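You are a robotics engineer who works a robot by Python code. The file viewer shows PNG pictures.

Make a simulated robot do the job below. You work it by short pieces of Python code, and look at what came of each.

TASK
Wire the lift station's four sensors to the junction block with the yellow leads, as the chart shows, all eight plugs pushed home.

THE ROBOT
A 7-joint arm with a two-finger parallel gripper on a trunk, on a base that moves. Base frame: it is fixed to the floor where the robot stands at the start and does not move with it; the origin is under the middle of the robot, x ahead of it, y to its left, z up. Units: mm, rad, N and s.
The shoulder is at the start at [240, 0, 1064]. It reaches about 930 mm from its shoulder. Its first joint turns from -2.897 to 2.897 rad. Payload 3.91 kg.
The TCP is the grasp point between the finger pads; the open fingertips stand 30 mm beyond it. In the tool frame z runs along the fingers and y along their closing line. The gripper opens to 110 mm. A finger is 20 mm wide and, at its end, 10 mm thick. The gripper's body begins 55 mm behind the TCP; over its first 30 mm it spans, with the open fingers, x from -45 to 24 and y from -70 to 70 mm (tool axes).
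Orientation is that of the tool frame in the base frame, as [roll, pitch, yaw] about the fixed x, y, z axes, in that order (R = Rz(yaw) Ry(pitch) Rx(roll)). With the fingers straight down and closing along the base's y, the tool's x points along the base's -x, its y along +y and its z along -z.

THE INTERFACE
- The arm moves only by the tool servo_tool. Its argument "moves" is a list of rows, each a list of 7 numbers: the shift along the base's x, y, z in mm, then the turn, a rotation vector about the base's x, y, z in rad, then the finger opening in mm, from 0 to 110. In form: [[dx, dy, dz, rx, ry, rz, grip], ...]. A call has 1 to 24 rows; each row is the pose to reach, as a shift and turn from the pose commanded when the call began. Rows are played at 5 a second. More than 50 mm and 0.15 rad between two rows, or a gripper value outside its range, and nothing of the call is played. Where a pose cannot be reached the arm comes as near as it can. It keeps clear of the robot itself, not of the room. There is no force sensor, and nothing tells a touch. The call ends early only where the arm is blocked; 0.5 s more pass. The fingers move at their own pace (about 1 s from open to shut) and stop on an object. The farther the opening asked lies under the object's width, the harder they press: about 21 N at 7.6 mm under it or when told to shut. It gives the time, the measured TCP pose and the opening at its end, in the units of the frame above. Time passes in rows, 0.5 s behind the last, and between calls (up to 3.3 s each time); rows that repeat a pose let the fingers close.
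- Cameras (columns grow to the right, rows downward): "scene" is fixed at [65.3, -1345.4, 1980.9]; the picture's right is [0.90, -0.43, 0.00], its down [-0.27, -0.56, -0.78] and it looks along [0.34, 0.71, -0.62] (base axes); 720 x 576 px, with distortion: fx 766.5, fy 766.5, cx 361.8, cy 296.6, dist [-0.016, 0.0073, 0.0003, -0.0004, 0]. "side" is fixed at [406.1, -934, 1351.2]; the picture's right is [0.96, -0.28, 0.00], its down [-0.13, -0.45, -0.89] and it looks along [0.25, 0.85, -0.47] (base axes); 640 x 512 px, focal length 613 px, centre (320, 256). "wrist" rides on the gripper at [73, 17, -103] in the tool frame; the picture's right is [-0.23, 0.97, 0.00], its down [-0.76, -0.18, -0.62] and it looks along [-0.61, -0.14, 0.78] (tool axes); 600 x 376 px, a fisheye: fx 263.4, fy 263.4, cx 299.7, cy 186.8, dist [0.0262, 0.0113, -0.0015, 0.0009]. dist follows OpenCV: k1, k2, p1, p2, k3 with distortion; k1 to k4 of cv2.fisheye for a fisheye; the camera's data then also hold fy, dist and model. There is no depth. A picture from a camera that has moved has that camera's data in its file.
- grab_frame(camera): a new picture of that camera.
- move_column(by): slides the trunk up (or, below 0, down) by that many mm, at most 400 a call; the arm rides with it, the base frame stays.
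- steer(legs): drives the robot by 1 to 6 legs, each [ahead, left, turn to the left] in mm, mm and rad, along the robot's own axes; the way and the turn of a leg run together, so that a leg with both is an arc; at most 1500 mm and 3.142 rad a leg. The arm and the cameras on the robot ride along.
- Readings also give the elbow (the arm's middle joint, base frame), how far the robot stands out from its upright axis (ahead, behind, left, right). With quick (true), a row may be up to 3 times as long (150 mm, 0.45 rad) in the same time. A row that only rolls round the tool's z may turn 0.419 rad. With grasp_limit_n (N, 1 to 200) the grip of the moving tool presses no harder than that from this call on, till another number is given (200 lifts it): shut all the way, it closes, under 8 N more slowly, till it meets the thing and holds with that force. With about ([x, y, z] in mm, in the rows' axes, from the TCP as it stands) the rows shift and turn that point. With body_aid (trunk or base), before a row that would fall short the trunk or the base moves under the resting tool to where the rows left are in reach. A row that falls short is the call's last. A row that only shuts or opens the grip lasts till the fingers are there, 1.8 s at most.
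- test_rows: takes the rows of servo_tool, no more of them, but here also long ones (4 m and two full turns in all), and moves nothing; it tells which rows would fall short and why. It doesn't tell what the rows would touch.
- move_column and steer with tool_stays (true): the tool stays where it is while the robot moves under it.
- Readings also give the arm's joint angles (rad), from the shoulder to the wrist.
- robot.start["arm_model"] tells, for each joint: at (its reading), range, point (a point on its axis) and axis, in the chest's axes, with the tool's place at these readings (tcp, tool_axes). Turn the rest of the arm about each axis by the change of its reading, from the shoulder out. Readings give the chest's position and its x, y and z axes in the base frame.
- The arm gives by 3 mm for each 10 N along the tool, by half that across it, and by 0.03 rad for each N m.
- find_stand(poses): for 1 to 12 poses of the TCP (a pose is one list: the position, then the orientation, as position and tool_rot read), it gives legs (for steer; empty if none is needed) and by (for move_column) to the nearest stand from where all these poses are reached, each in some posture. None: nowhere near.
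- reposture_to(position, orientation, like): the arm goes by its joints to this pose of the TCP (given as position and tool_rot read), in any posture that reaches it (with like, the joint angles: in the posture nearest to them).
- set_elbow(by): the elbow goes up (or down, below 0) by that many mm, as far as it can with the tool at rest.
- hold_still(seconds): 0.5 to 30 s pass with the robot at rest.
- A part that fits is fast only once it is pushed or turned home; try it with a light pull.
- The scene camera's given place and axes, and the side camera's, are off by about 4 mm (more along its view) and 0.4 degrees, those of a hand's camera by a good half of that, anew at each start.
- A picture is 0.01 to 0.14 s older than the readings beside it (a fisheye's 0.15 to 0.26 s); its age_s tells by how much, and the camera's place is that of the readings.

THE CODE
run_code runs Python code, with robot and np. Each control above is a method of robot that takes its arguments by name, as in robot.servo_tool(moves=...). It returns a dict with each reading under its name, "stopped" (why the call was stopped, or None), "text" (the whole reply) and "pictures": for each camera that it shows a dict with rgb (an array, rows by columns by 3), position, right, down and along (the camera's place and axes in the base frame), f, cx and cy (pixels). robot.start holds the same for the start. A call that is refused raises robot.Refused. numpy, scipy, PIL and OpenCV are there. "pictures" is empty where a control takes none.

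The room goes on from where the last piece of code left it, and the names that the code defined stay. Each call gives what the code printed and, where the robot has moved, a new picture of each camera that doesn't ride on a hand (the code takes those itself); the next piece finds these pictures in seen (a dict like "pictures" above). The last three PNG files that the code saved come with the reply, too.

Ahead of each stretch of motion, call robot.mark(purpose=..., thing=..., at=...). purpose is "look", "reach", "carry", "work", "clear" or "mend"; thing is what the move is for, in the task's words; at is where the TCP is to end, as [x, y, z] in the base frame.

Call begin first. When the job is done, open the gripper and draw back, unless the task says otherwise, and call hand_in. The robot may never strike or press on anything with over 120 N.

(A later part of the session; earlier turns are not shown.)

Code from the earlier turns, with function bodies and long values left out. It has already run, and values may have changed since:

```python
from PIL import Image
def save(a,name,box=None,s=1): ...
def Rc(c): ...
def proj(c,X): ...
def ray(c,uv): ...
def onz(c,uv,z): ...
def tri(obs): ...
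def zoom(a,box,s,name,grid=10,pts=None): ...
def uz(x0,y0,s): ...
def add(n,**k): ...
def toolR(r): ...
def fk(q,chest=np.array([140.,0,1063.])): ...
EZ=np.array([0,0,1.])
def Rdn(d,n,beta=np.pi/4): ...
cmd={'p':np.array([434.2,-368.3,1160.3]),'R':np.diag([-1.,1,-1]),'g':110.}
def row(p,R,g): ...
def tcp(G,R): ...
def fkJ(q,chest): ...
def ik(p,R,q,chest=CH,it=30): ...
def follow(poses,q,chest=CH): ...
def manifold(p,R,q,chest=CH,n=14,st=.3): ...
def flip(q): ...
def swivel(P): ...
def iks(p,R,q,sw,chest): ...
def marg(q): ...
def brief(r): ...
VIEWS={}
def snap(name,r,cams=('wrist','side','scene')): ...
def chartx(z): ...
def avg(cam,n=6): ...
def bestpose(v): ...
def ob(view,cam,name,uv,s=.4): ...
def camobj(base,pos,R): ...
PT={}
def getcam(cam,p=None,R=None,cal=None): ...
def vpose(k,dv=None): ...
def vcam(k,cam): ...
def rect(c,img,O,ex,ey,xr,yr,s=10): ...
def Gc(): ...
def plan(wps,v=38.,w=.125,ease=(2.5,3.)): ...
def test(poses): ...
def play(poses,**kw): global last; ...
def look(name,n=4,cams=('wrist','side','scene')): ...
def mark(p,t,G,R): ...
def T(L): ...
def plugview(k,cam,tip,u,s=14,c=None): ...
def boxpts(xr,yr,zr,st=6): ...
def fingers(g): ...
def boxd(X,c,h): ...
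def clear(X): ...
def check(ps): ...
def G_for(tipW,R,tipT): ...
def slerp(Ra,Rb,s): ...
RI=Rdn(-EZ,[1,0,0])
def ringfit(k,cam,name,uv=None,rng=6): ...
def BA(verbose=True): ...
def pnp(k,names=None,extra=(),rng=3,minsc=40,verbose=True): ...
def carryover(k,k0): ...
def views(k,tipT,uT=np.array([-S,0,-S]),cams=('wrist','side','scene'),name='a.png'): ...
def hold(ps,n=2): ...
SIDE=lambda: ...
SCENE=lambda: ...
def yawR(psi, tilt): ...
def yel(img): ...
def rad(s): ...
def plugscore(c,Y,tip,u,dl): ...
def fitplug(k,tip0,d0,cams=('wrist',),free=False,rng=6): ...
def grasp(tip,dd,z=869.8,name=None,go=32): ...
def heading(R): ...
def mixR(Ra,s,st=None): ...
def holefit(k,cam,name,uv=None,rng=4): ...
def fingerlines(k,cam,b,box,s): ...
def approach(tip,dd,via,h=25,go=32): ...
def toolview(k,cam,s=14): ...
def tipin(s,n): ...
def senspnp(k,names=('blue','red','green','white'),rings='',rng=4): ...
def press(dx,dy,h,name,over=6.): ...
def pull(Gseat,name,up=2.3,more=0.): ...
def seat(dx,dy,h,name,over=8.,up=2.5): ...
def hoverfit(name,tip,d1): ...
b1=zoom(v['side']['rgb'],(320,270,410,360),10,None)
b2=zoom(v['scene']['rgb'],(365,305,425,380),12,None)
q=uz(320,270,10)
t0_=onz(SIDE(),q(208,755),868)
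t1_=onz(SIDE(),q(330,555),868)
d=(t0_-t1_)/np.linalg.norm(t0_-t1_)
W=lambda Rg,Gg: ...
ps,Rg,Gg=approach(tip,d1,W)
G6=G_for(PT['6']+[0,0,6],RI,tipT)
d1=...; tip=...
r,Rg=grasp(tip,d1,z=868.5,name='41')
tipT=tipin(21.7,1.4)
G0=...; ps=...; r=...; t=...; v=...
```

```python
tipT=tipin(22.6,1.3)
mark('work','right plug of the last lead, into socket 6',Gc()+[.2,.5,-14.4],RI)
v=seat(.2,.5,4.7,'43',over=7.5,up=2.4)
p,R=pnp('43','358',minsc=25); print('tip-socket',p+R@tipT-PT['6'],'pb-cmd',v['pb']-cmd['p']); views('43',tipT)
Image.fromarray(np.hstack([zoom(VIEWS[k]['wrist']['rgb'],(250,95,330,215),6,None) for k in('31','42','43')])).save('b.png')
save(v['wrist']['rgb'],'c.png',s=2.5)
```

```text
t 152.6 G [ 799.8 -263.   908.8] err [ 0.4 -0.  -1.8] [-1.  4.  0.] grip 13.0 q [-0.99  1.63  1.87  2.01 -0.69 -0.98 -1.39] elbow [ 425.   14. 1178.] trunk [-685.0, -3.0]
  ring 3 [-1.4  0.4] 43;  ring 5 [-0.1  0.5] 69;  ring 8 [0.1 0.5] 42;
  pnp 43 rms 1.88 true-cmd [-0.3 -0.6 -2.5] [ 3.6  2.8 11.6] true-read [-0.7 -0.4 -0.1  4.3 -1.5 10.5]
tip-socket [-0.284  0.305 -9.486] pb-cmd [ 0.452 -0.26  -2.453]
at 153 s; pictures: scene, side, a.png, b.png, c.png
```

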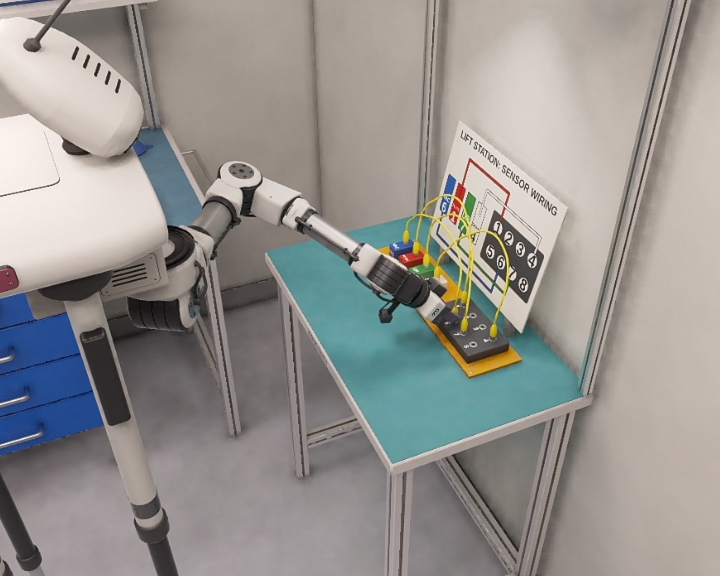

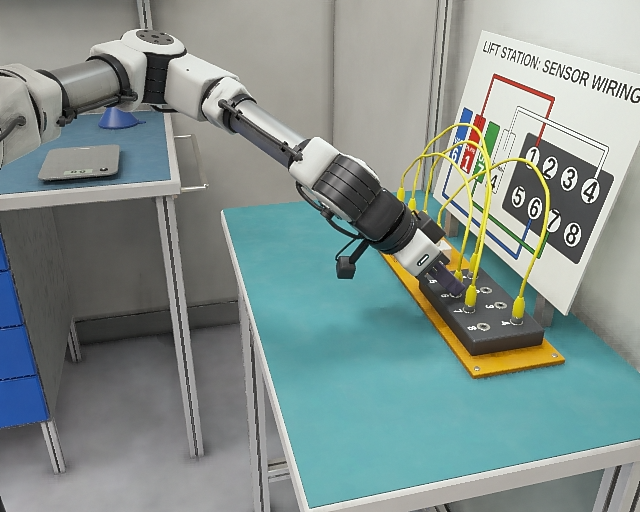

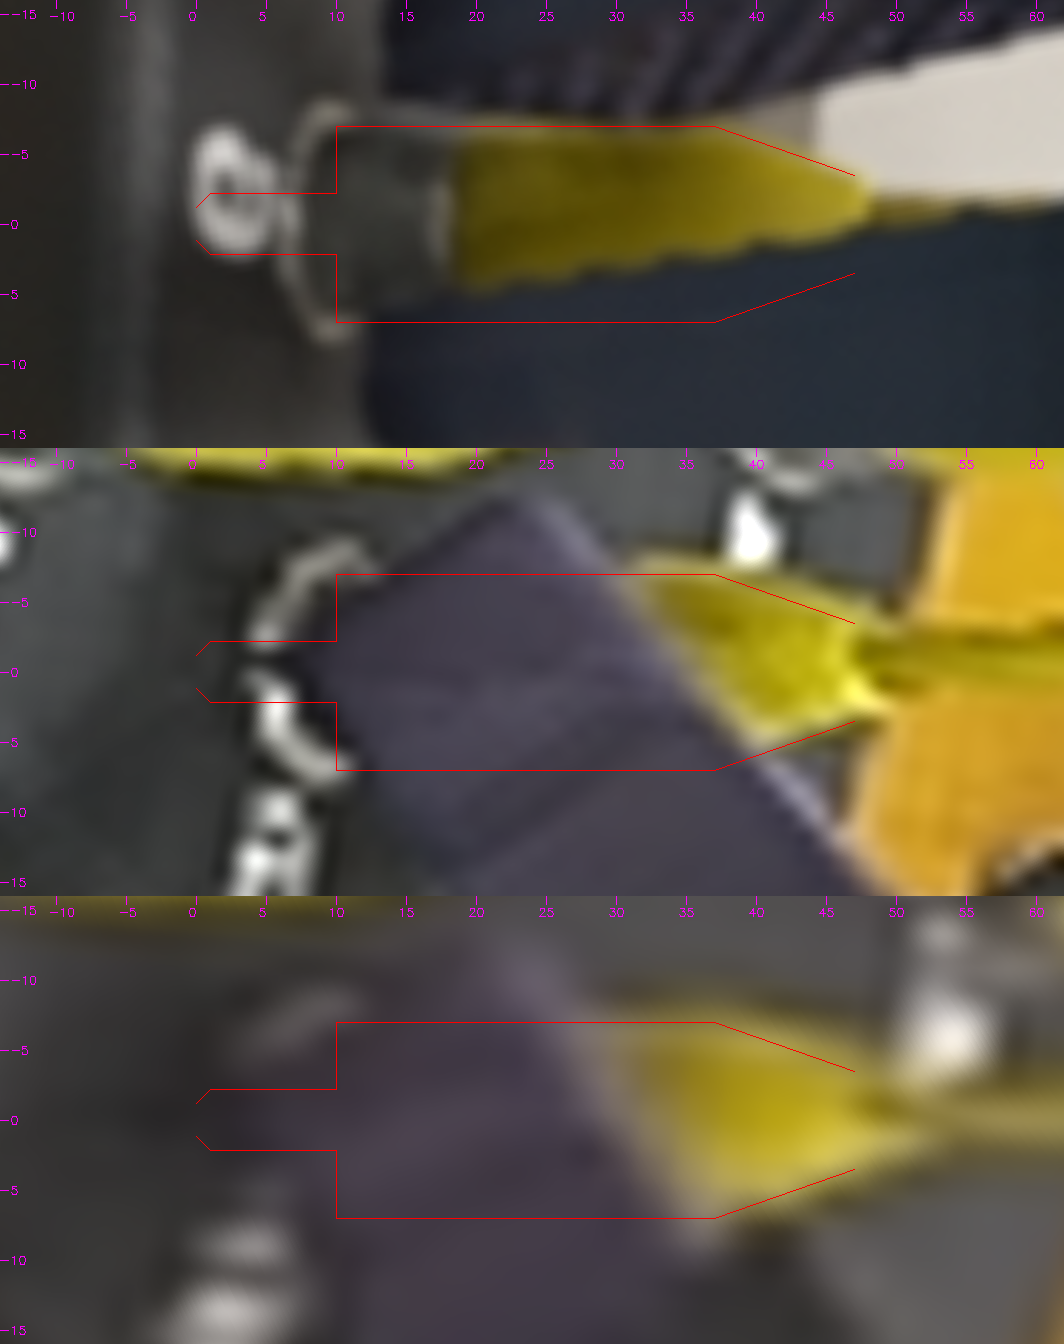

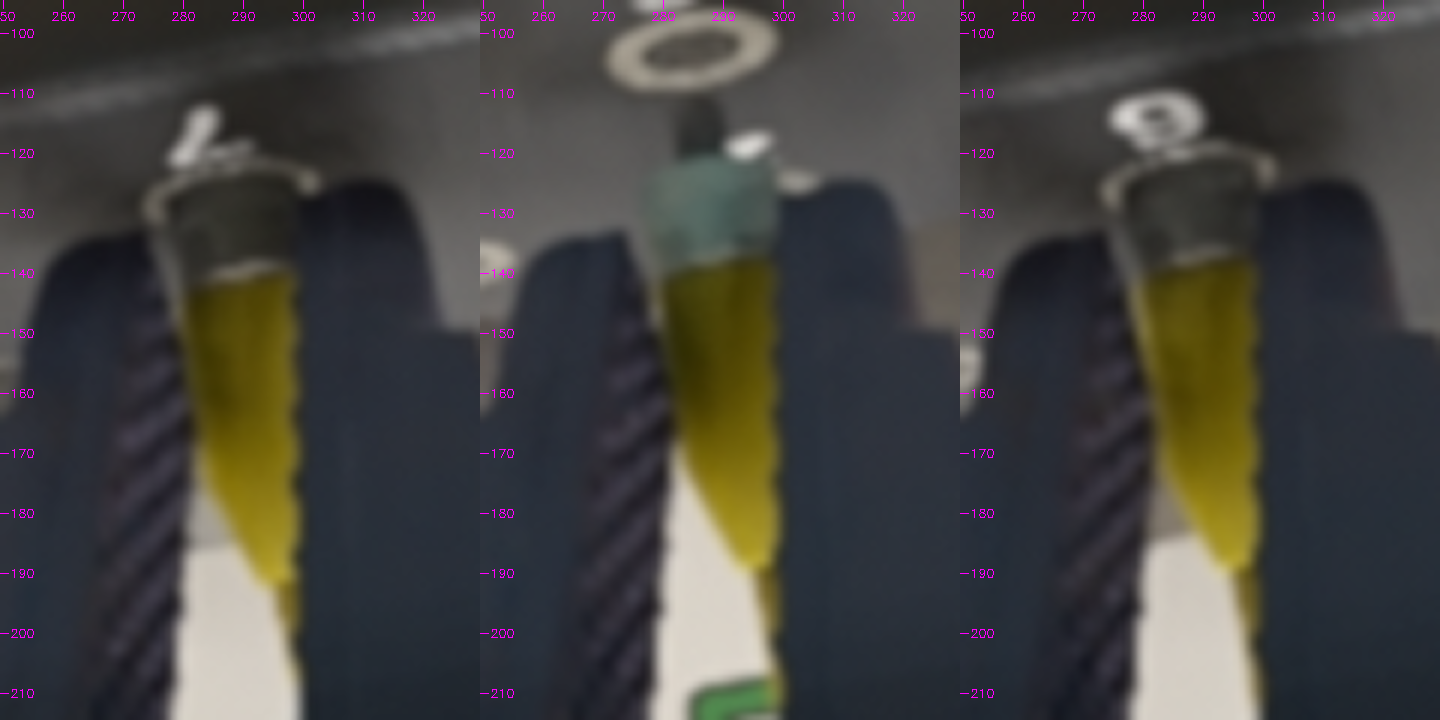

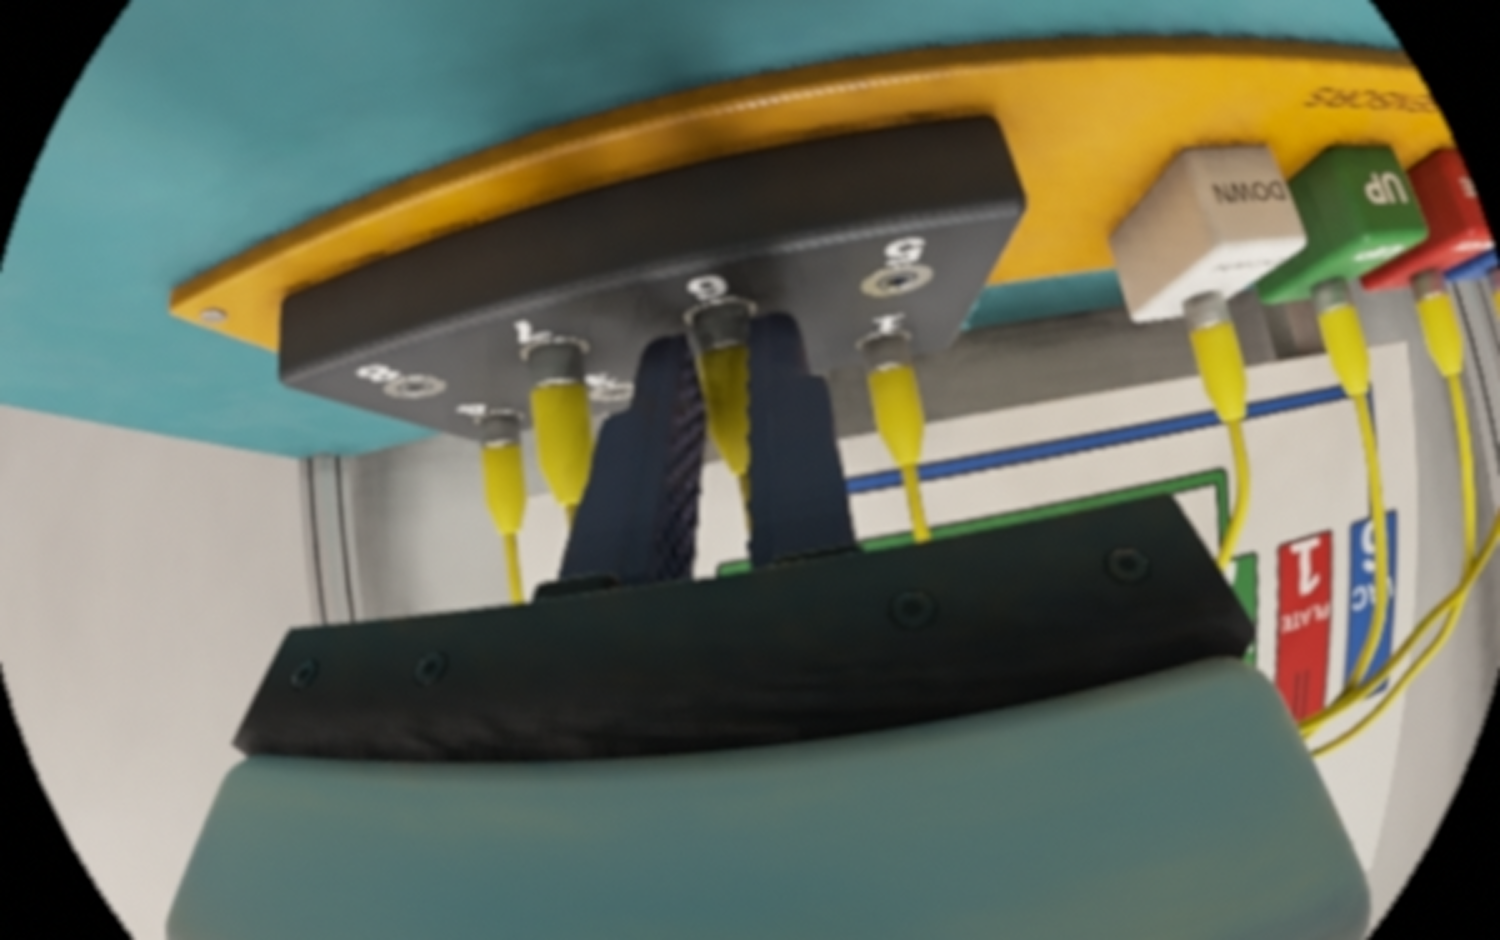

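```python
G0=Gc(); Rend=yawR(np.pi,-.55); Gend=np.array([665,-250,1010.])
ps=plan([(G0+[-32,0,22],RI,26,16),(G0+[-70,3,52],yawR(np.pi,-.72),26,28),(Gend,Rend,70,32)]); check(ps); t=test(ps); print(t)
if 'every' in t:
    mark('clear','right plug of the last lead',Gend,Rend)
    r=play([(cmd['p'],cmd['R'],26)])
    r=play(hold(ps,1)); v=look('44')
    save(v['wrist']['rgb'],'b.png',s=2.5)
    Image.fromarray(np.hstack([zoom(v['side']['rgb'],(370,100,580,370),4,None,0),zoom(v['scene']['rgb'],(380,170,540,386),5,None,0)])).save('c.png')
    L=[np.hstack([plugview('44',c,PT[n]-[0,0,9.7],EZ,s=7) for c in('wrist','side','scene')]) for n in('blue','red','green','white','1','4','6','7')]
    Image.fromarray(np.vstack(L)).save('a.png')
```

```text
fing {'table': 42.8, 'block': 10.2, 'sens': 102.1, 'chart': 95.1, 'plugs': 9.4}
   body {'table': 93.0, 'block': 79.1, 'sens': 110.0, 'chart': 145.6, 'plugs': 67.3}
   cam {'table': 54.8, 'block': 115.1, 'sens': 159.4, 'chart': 231.6, 'plugs': 127.8}
every row is in reach
t 153.5 G [ 799.8 -263.   908.8] err [0.4 1.1 0.3] [-3. -2.  0.] grip 25.9 q [-1.    1.63  1.86  2.02 -0.68 -0.98 -1.39] elbow [ 422.   13. 1177.] trunk [-685.0, -3.0]
t 155.8 G [ 665. -250. 1010.] err [-0.8 -0.1  0.1] [ 2. -1. -1.] grip 70.0 q [-1.25  1.88  1.57  2.35 -1.26 -1.13 -1.25] elbow [ 343.   40. 1280.] trunk [-685.0, -3.0]
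at 156 s; pictures: scene, side, b.png, c.png, a.png
```

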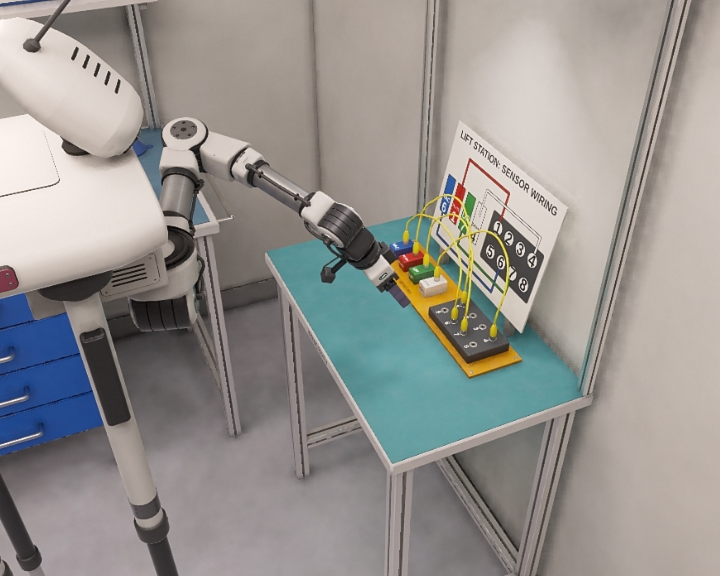

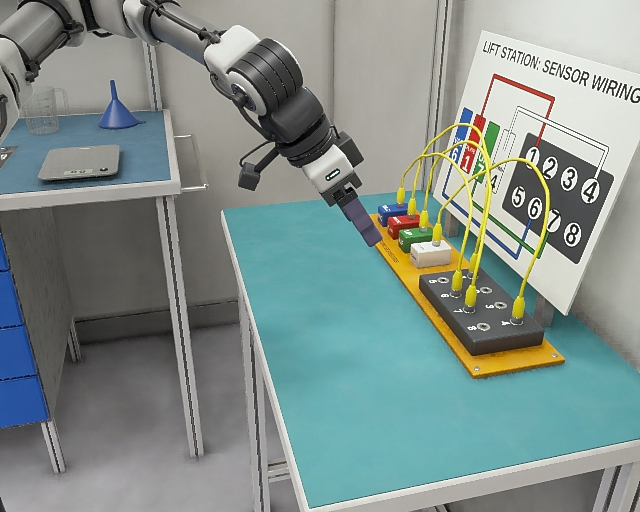

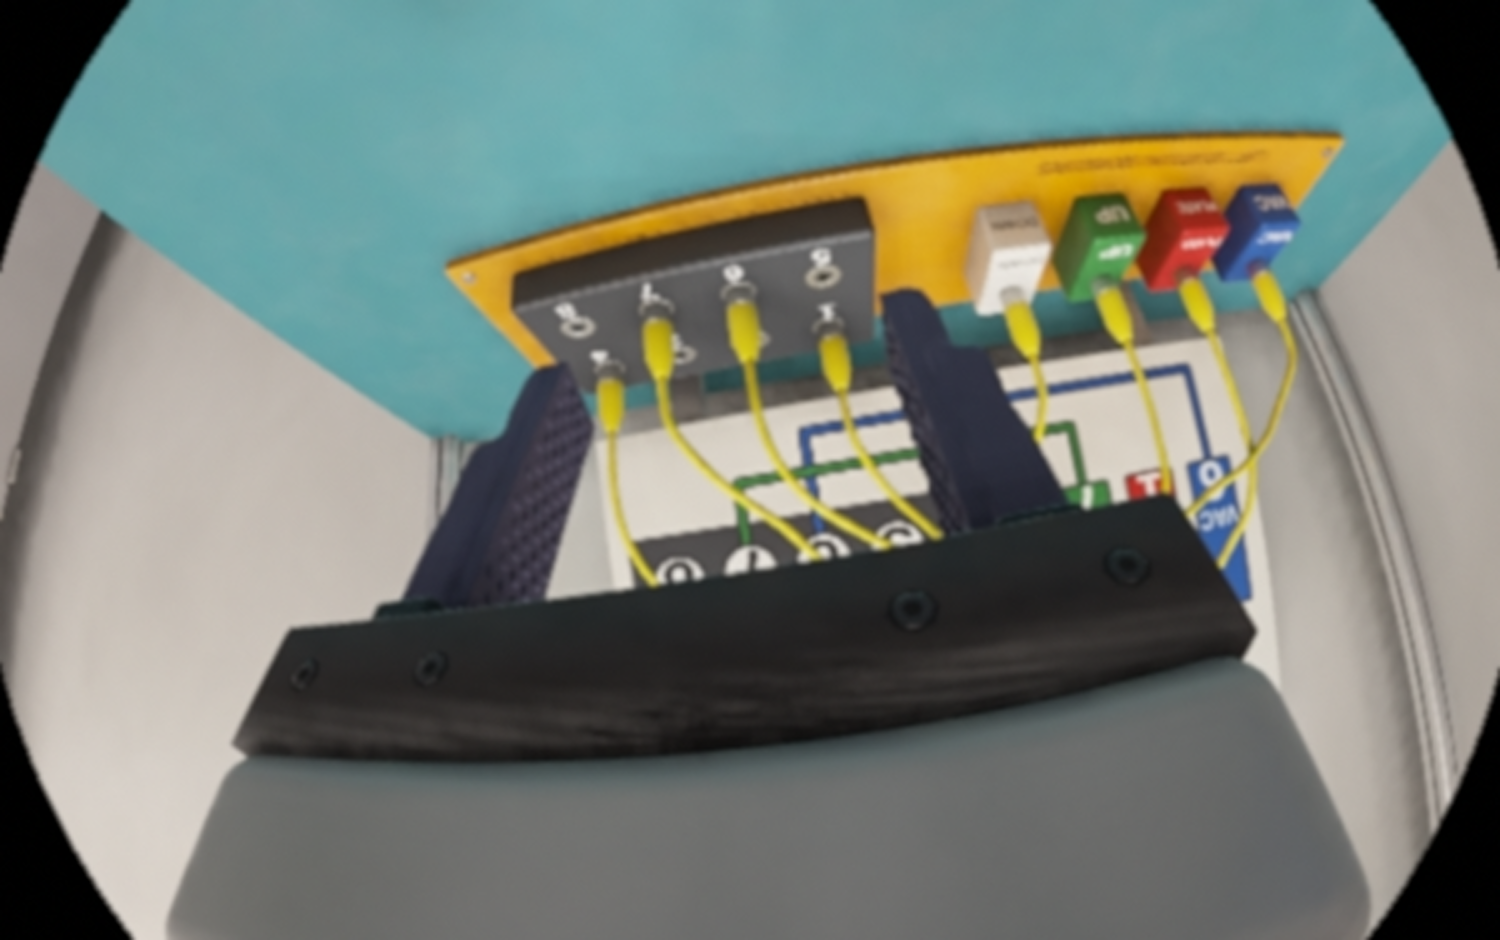

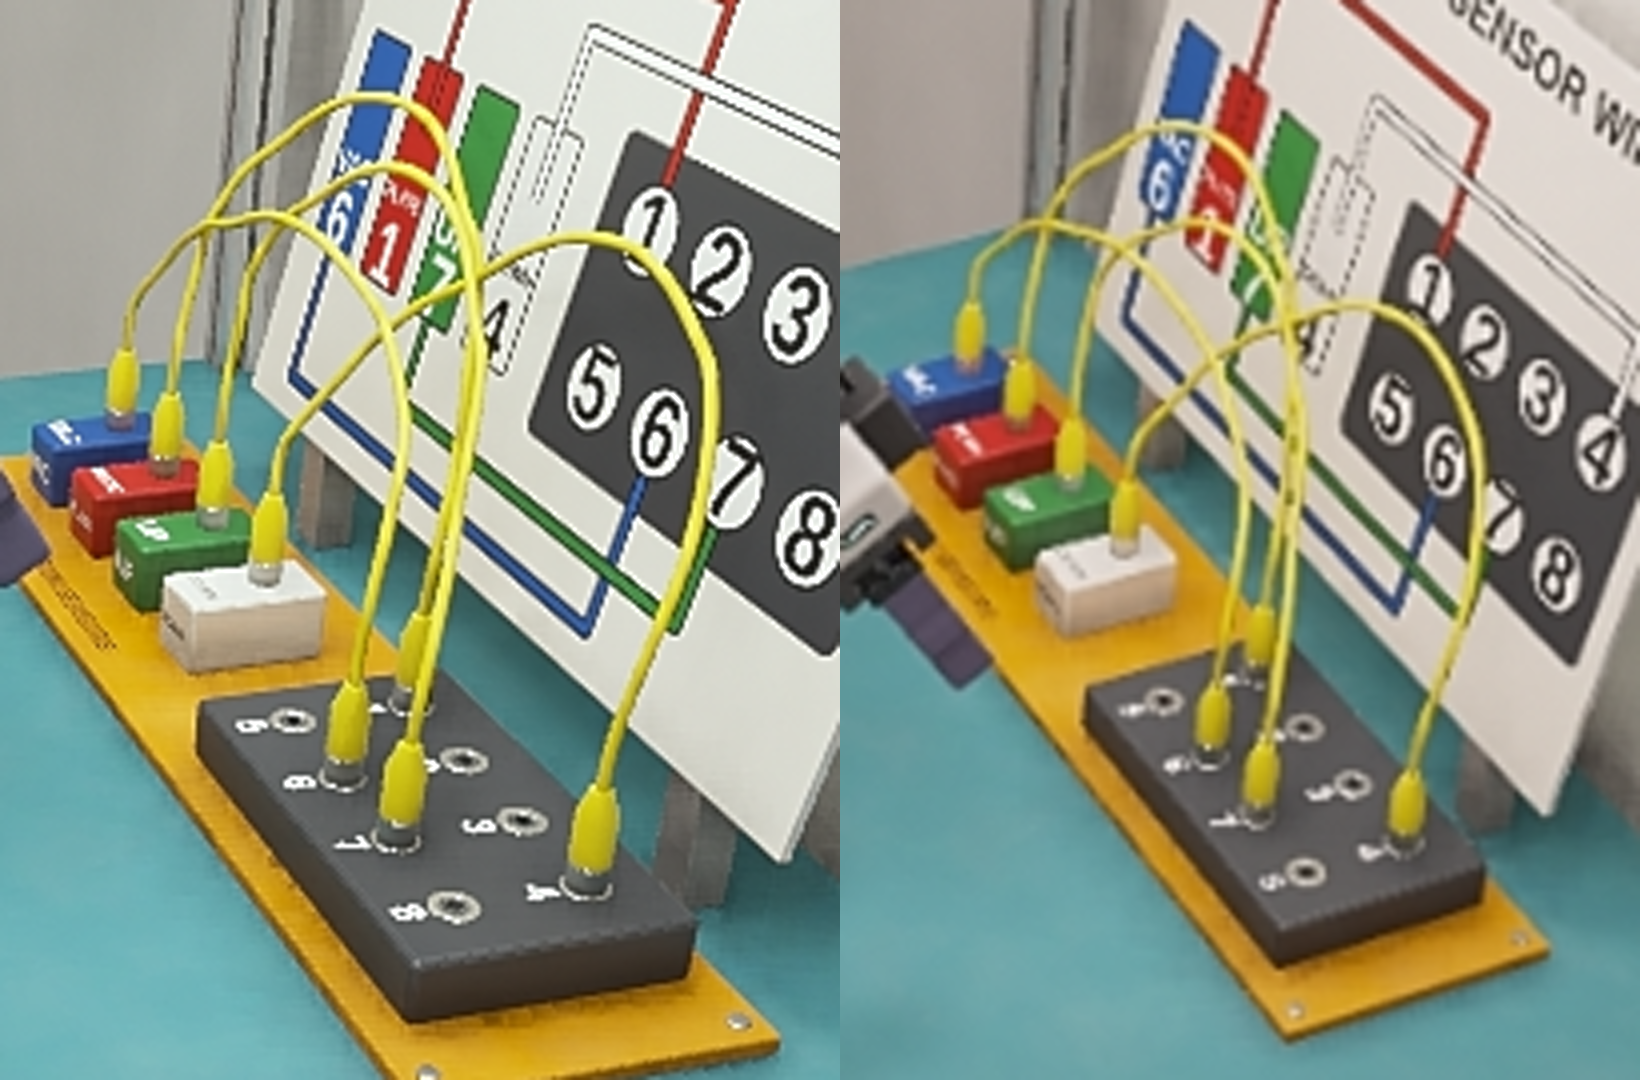

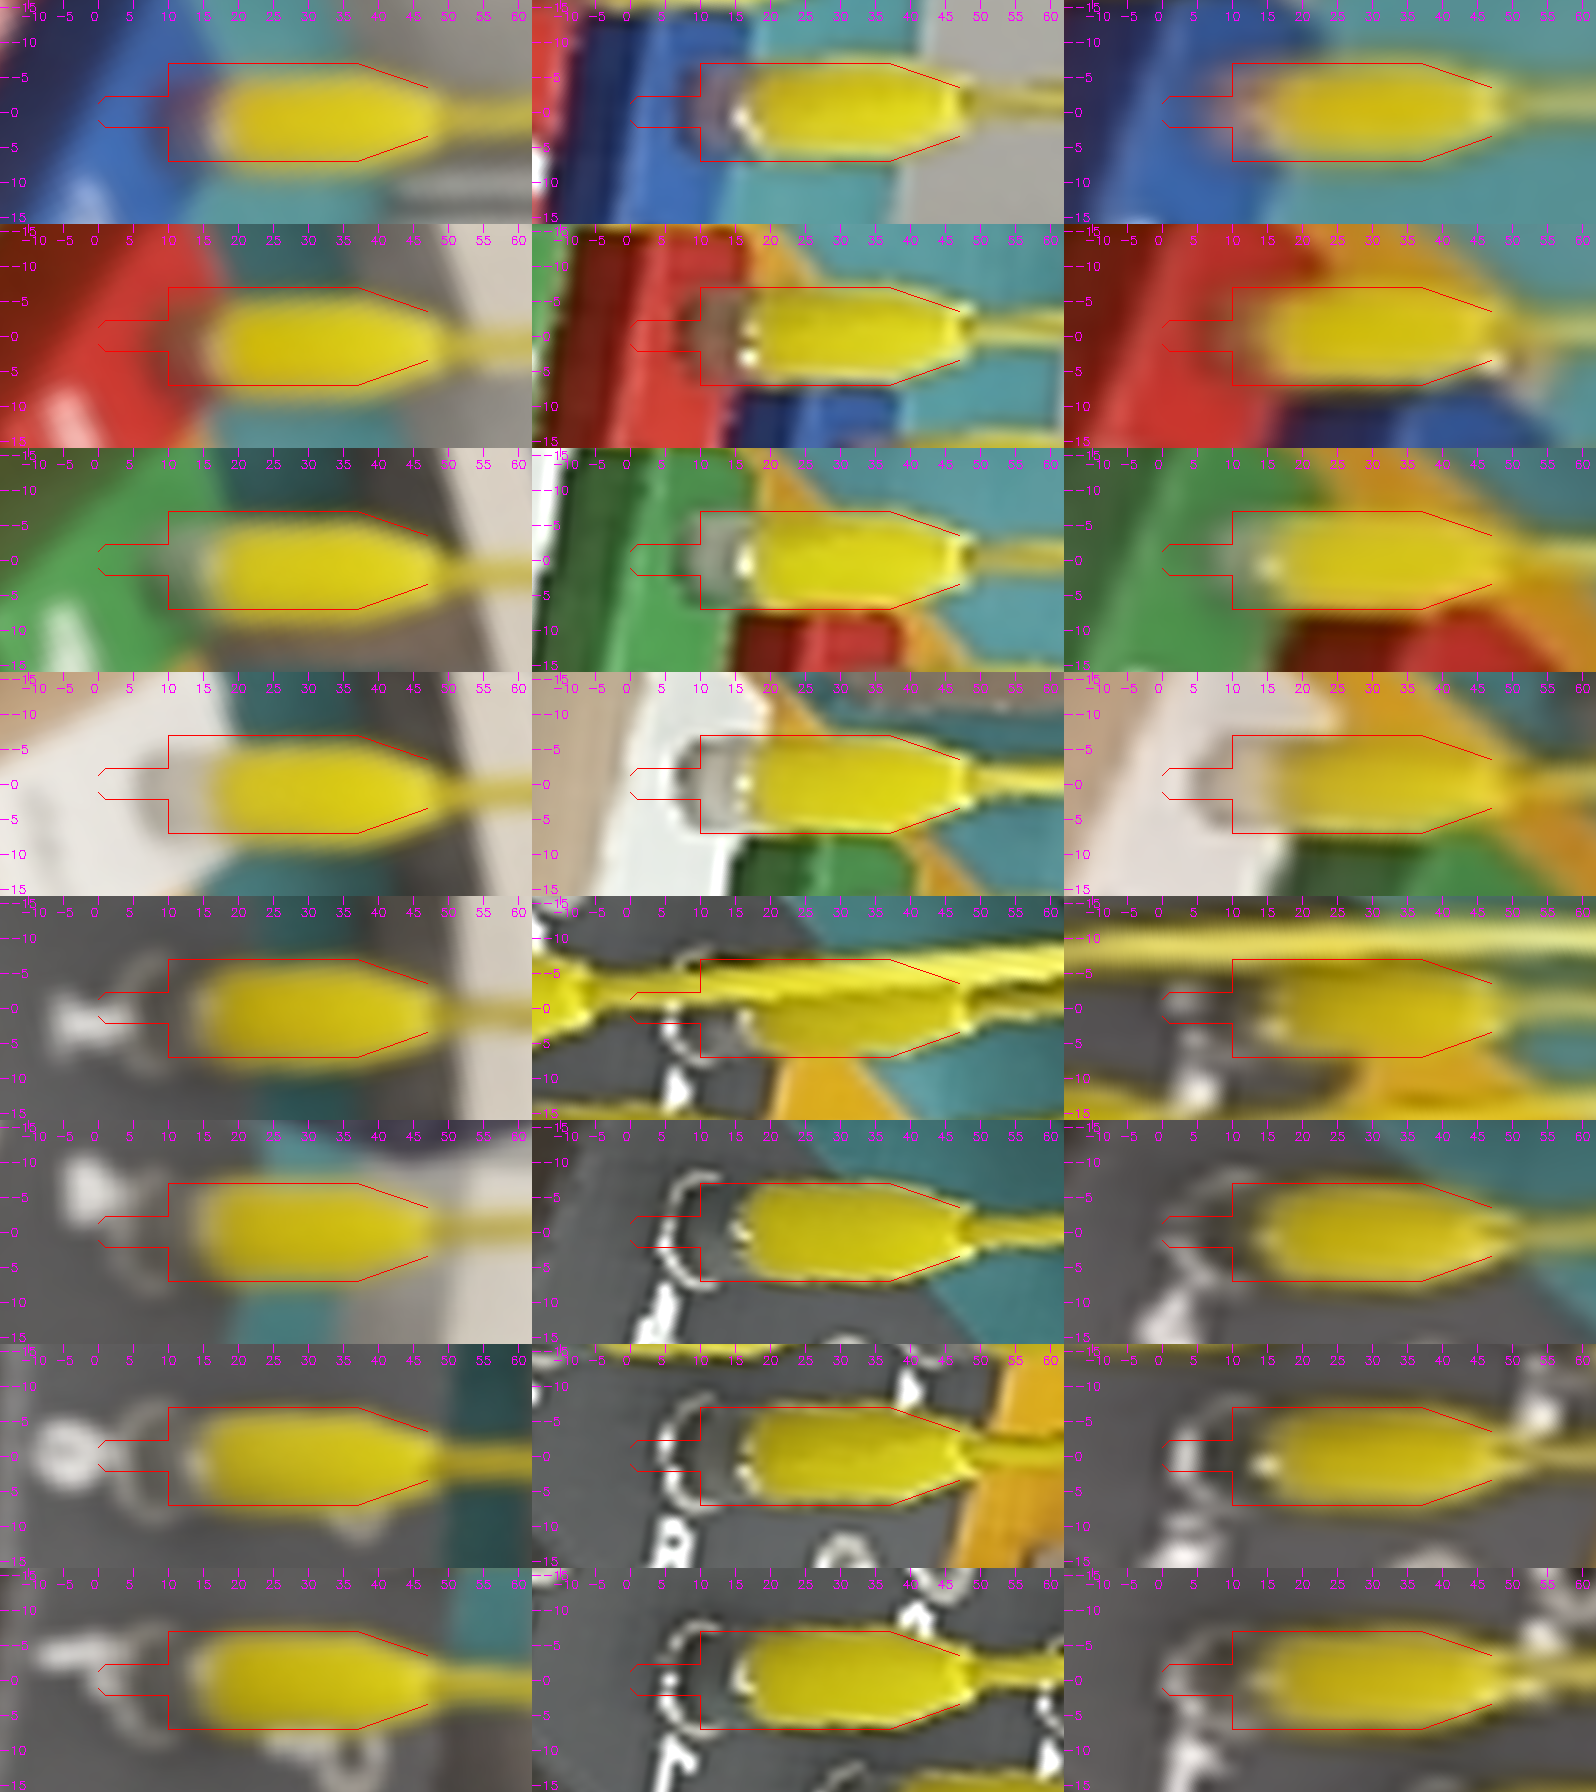

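Request:
hand_in()

```text
Handed in.
```

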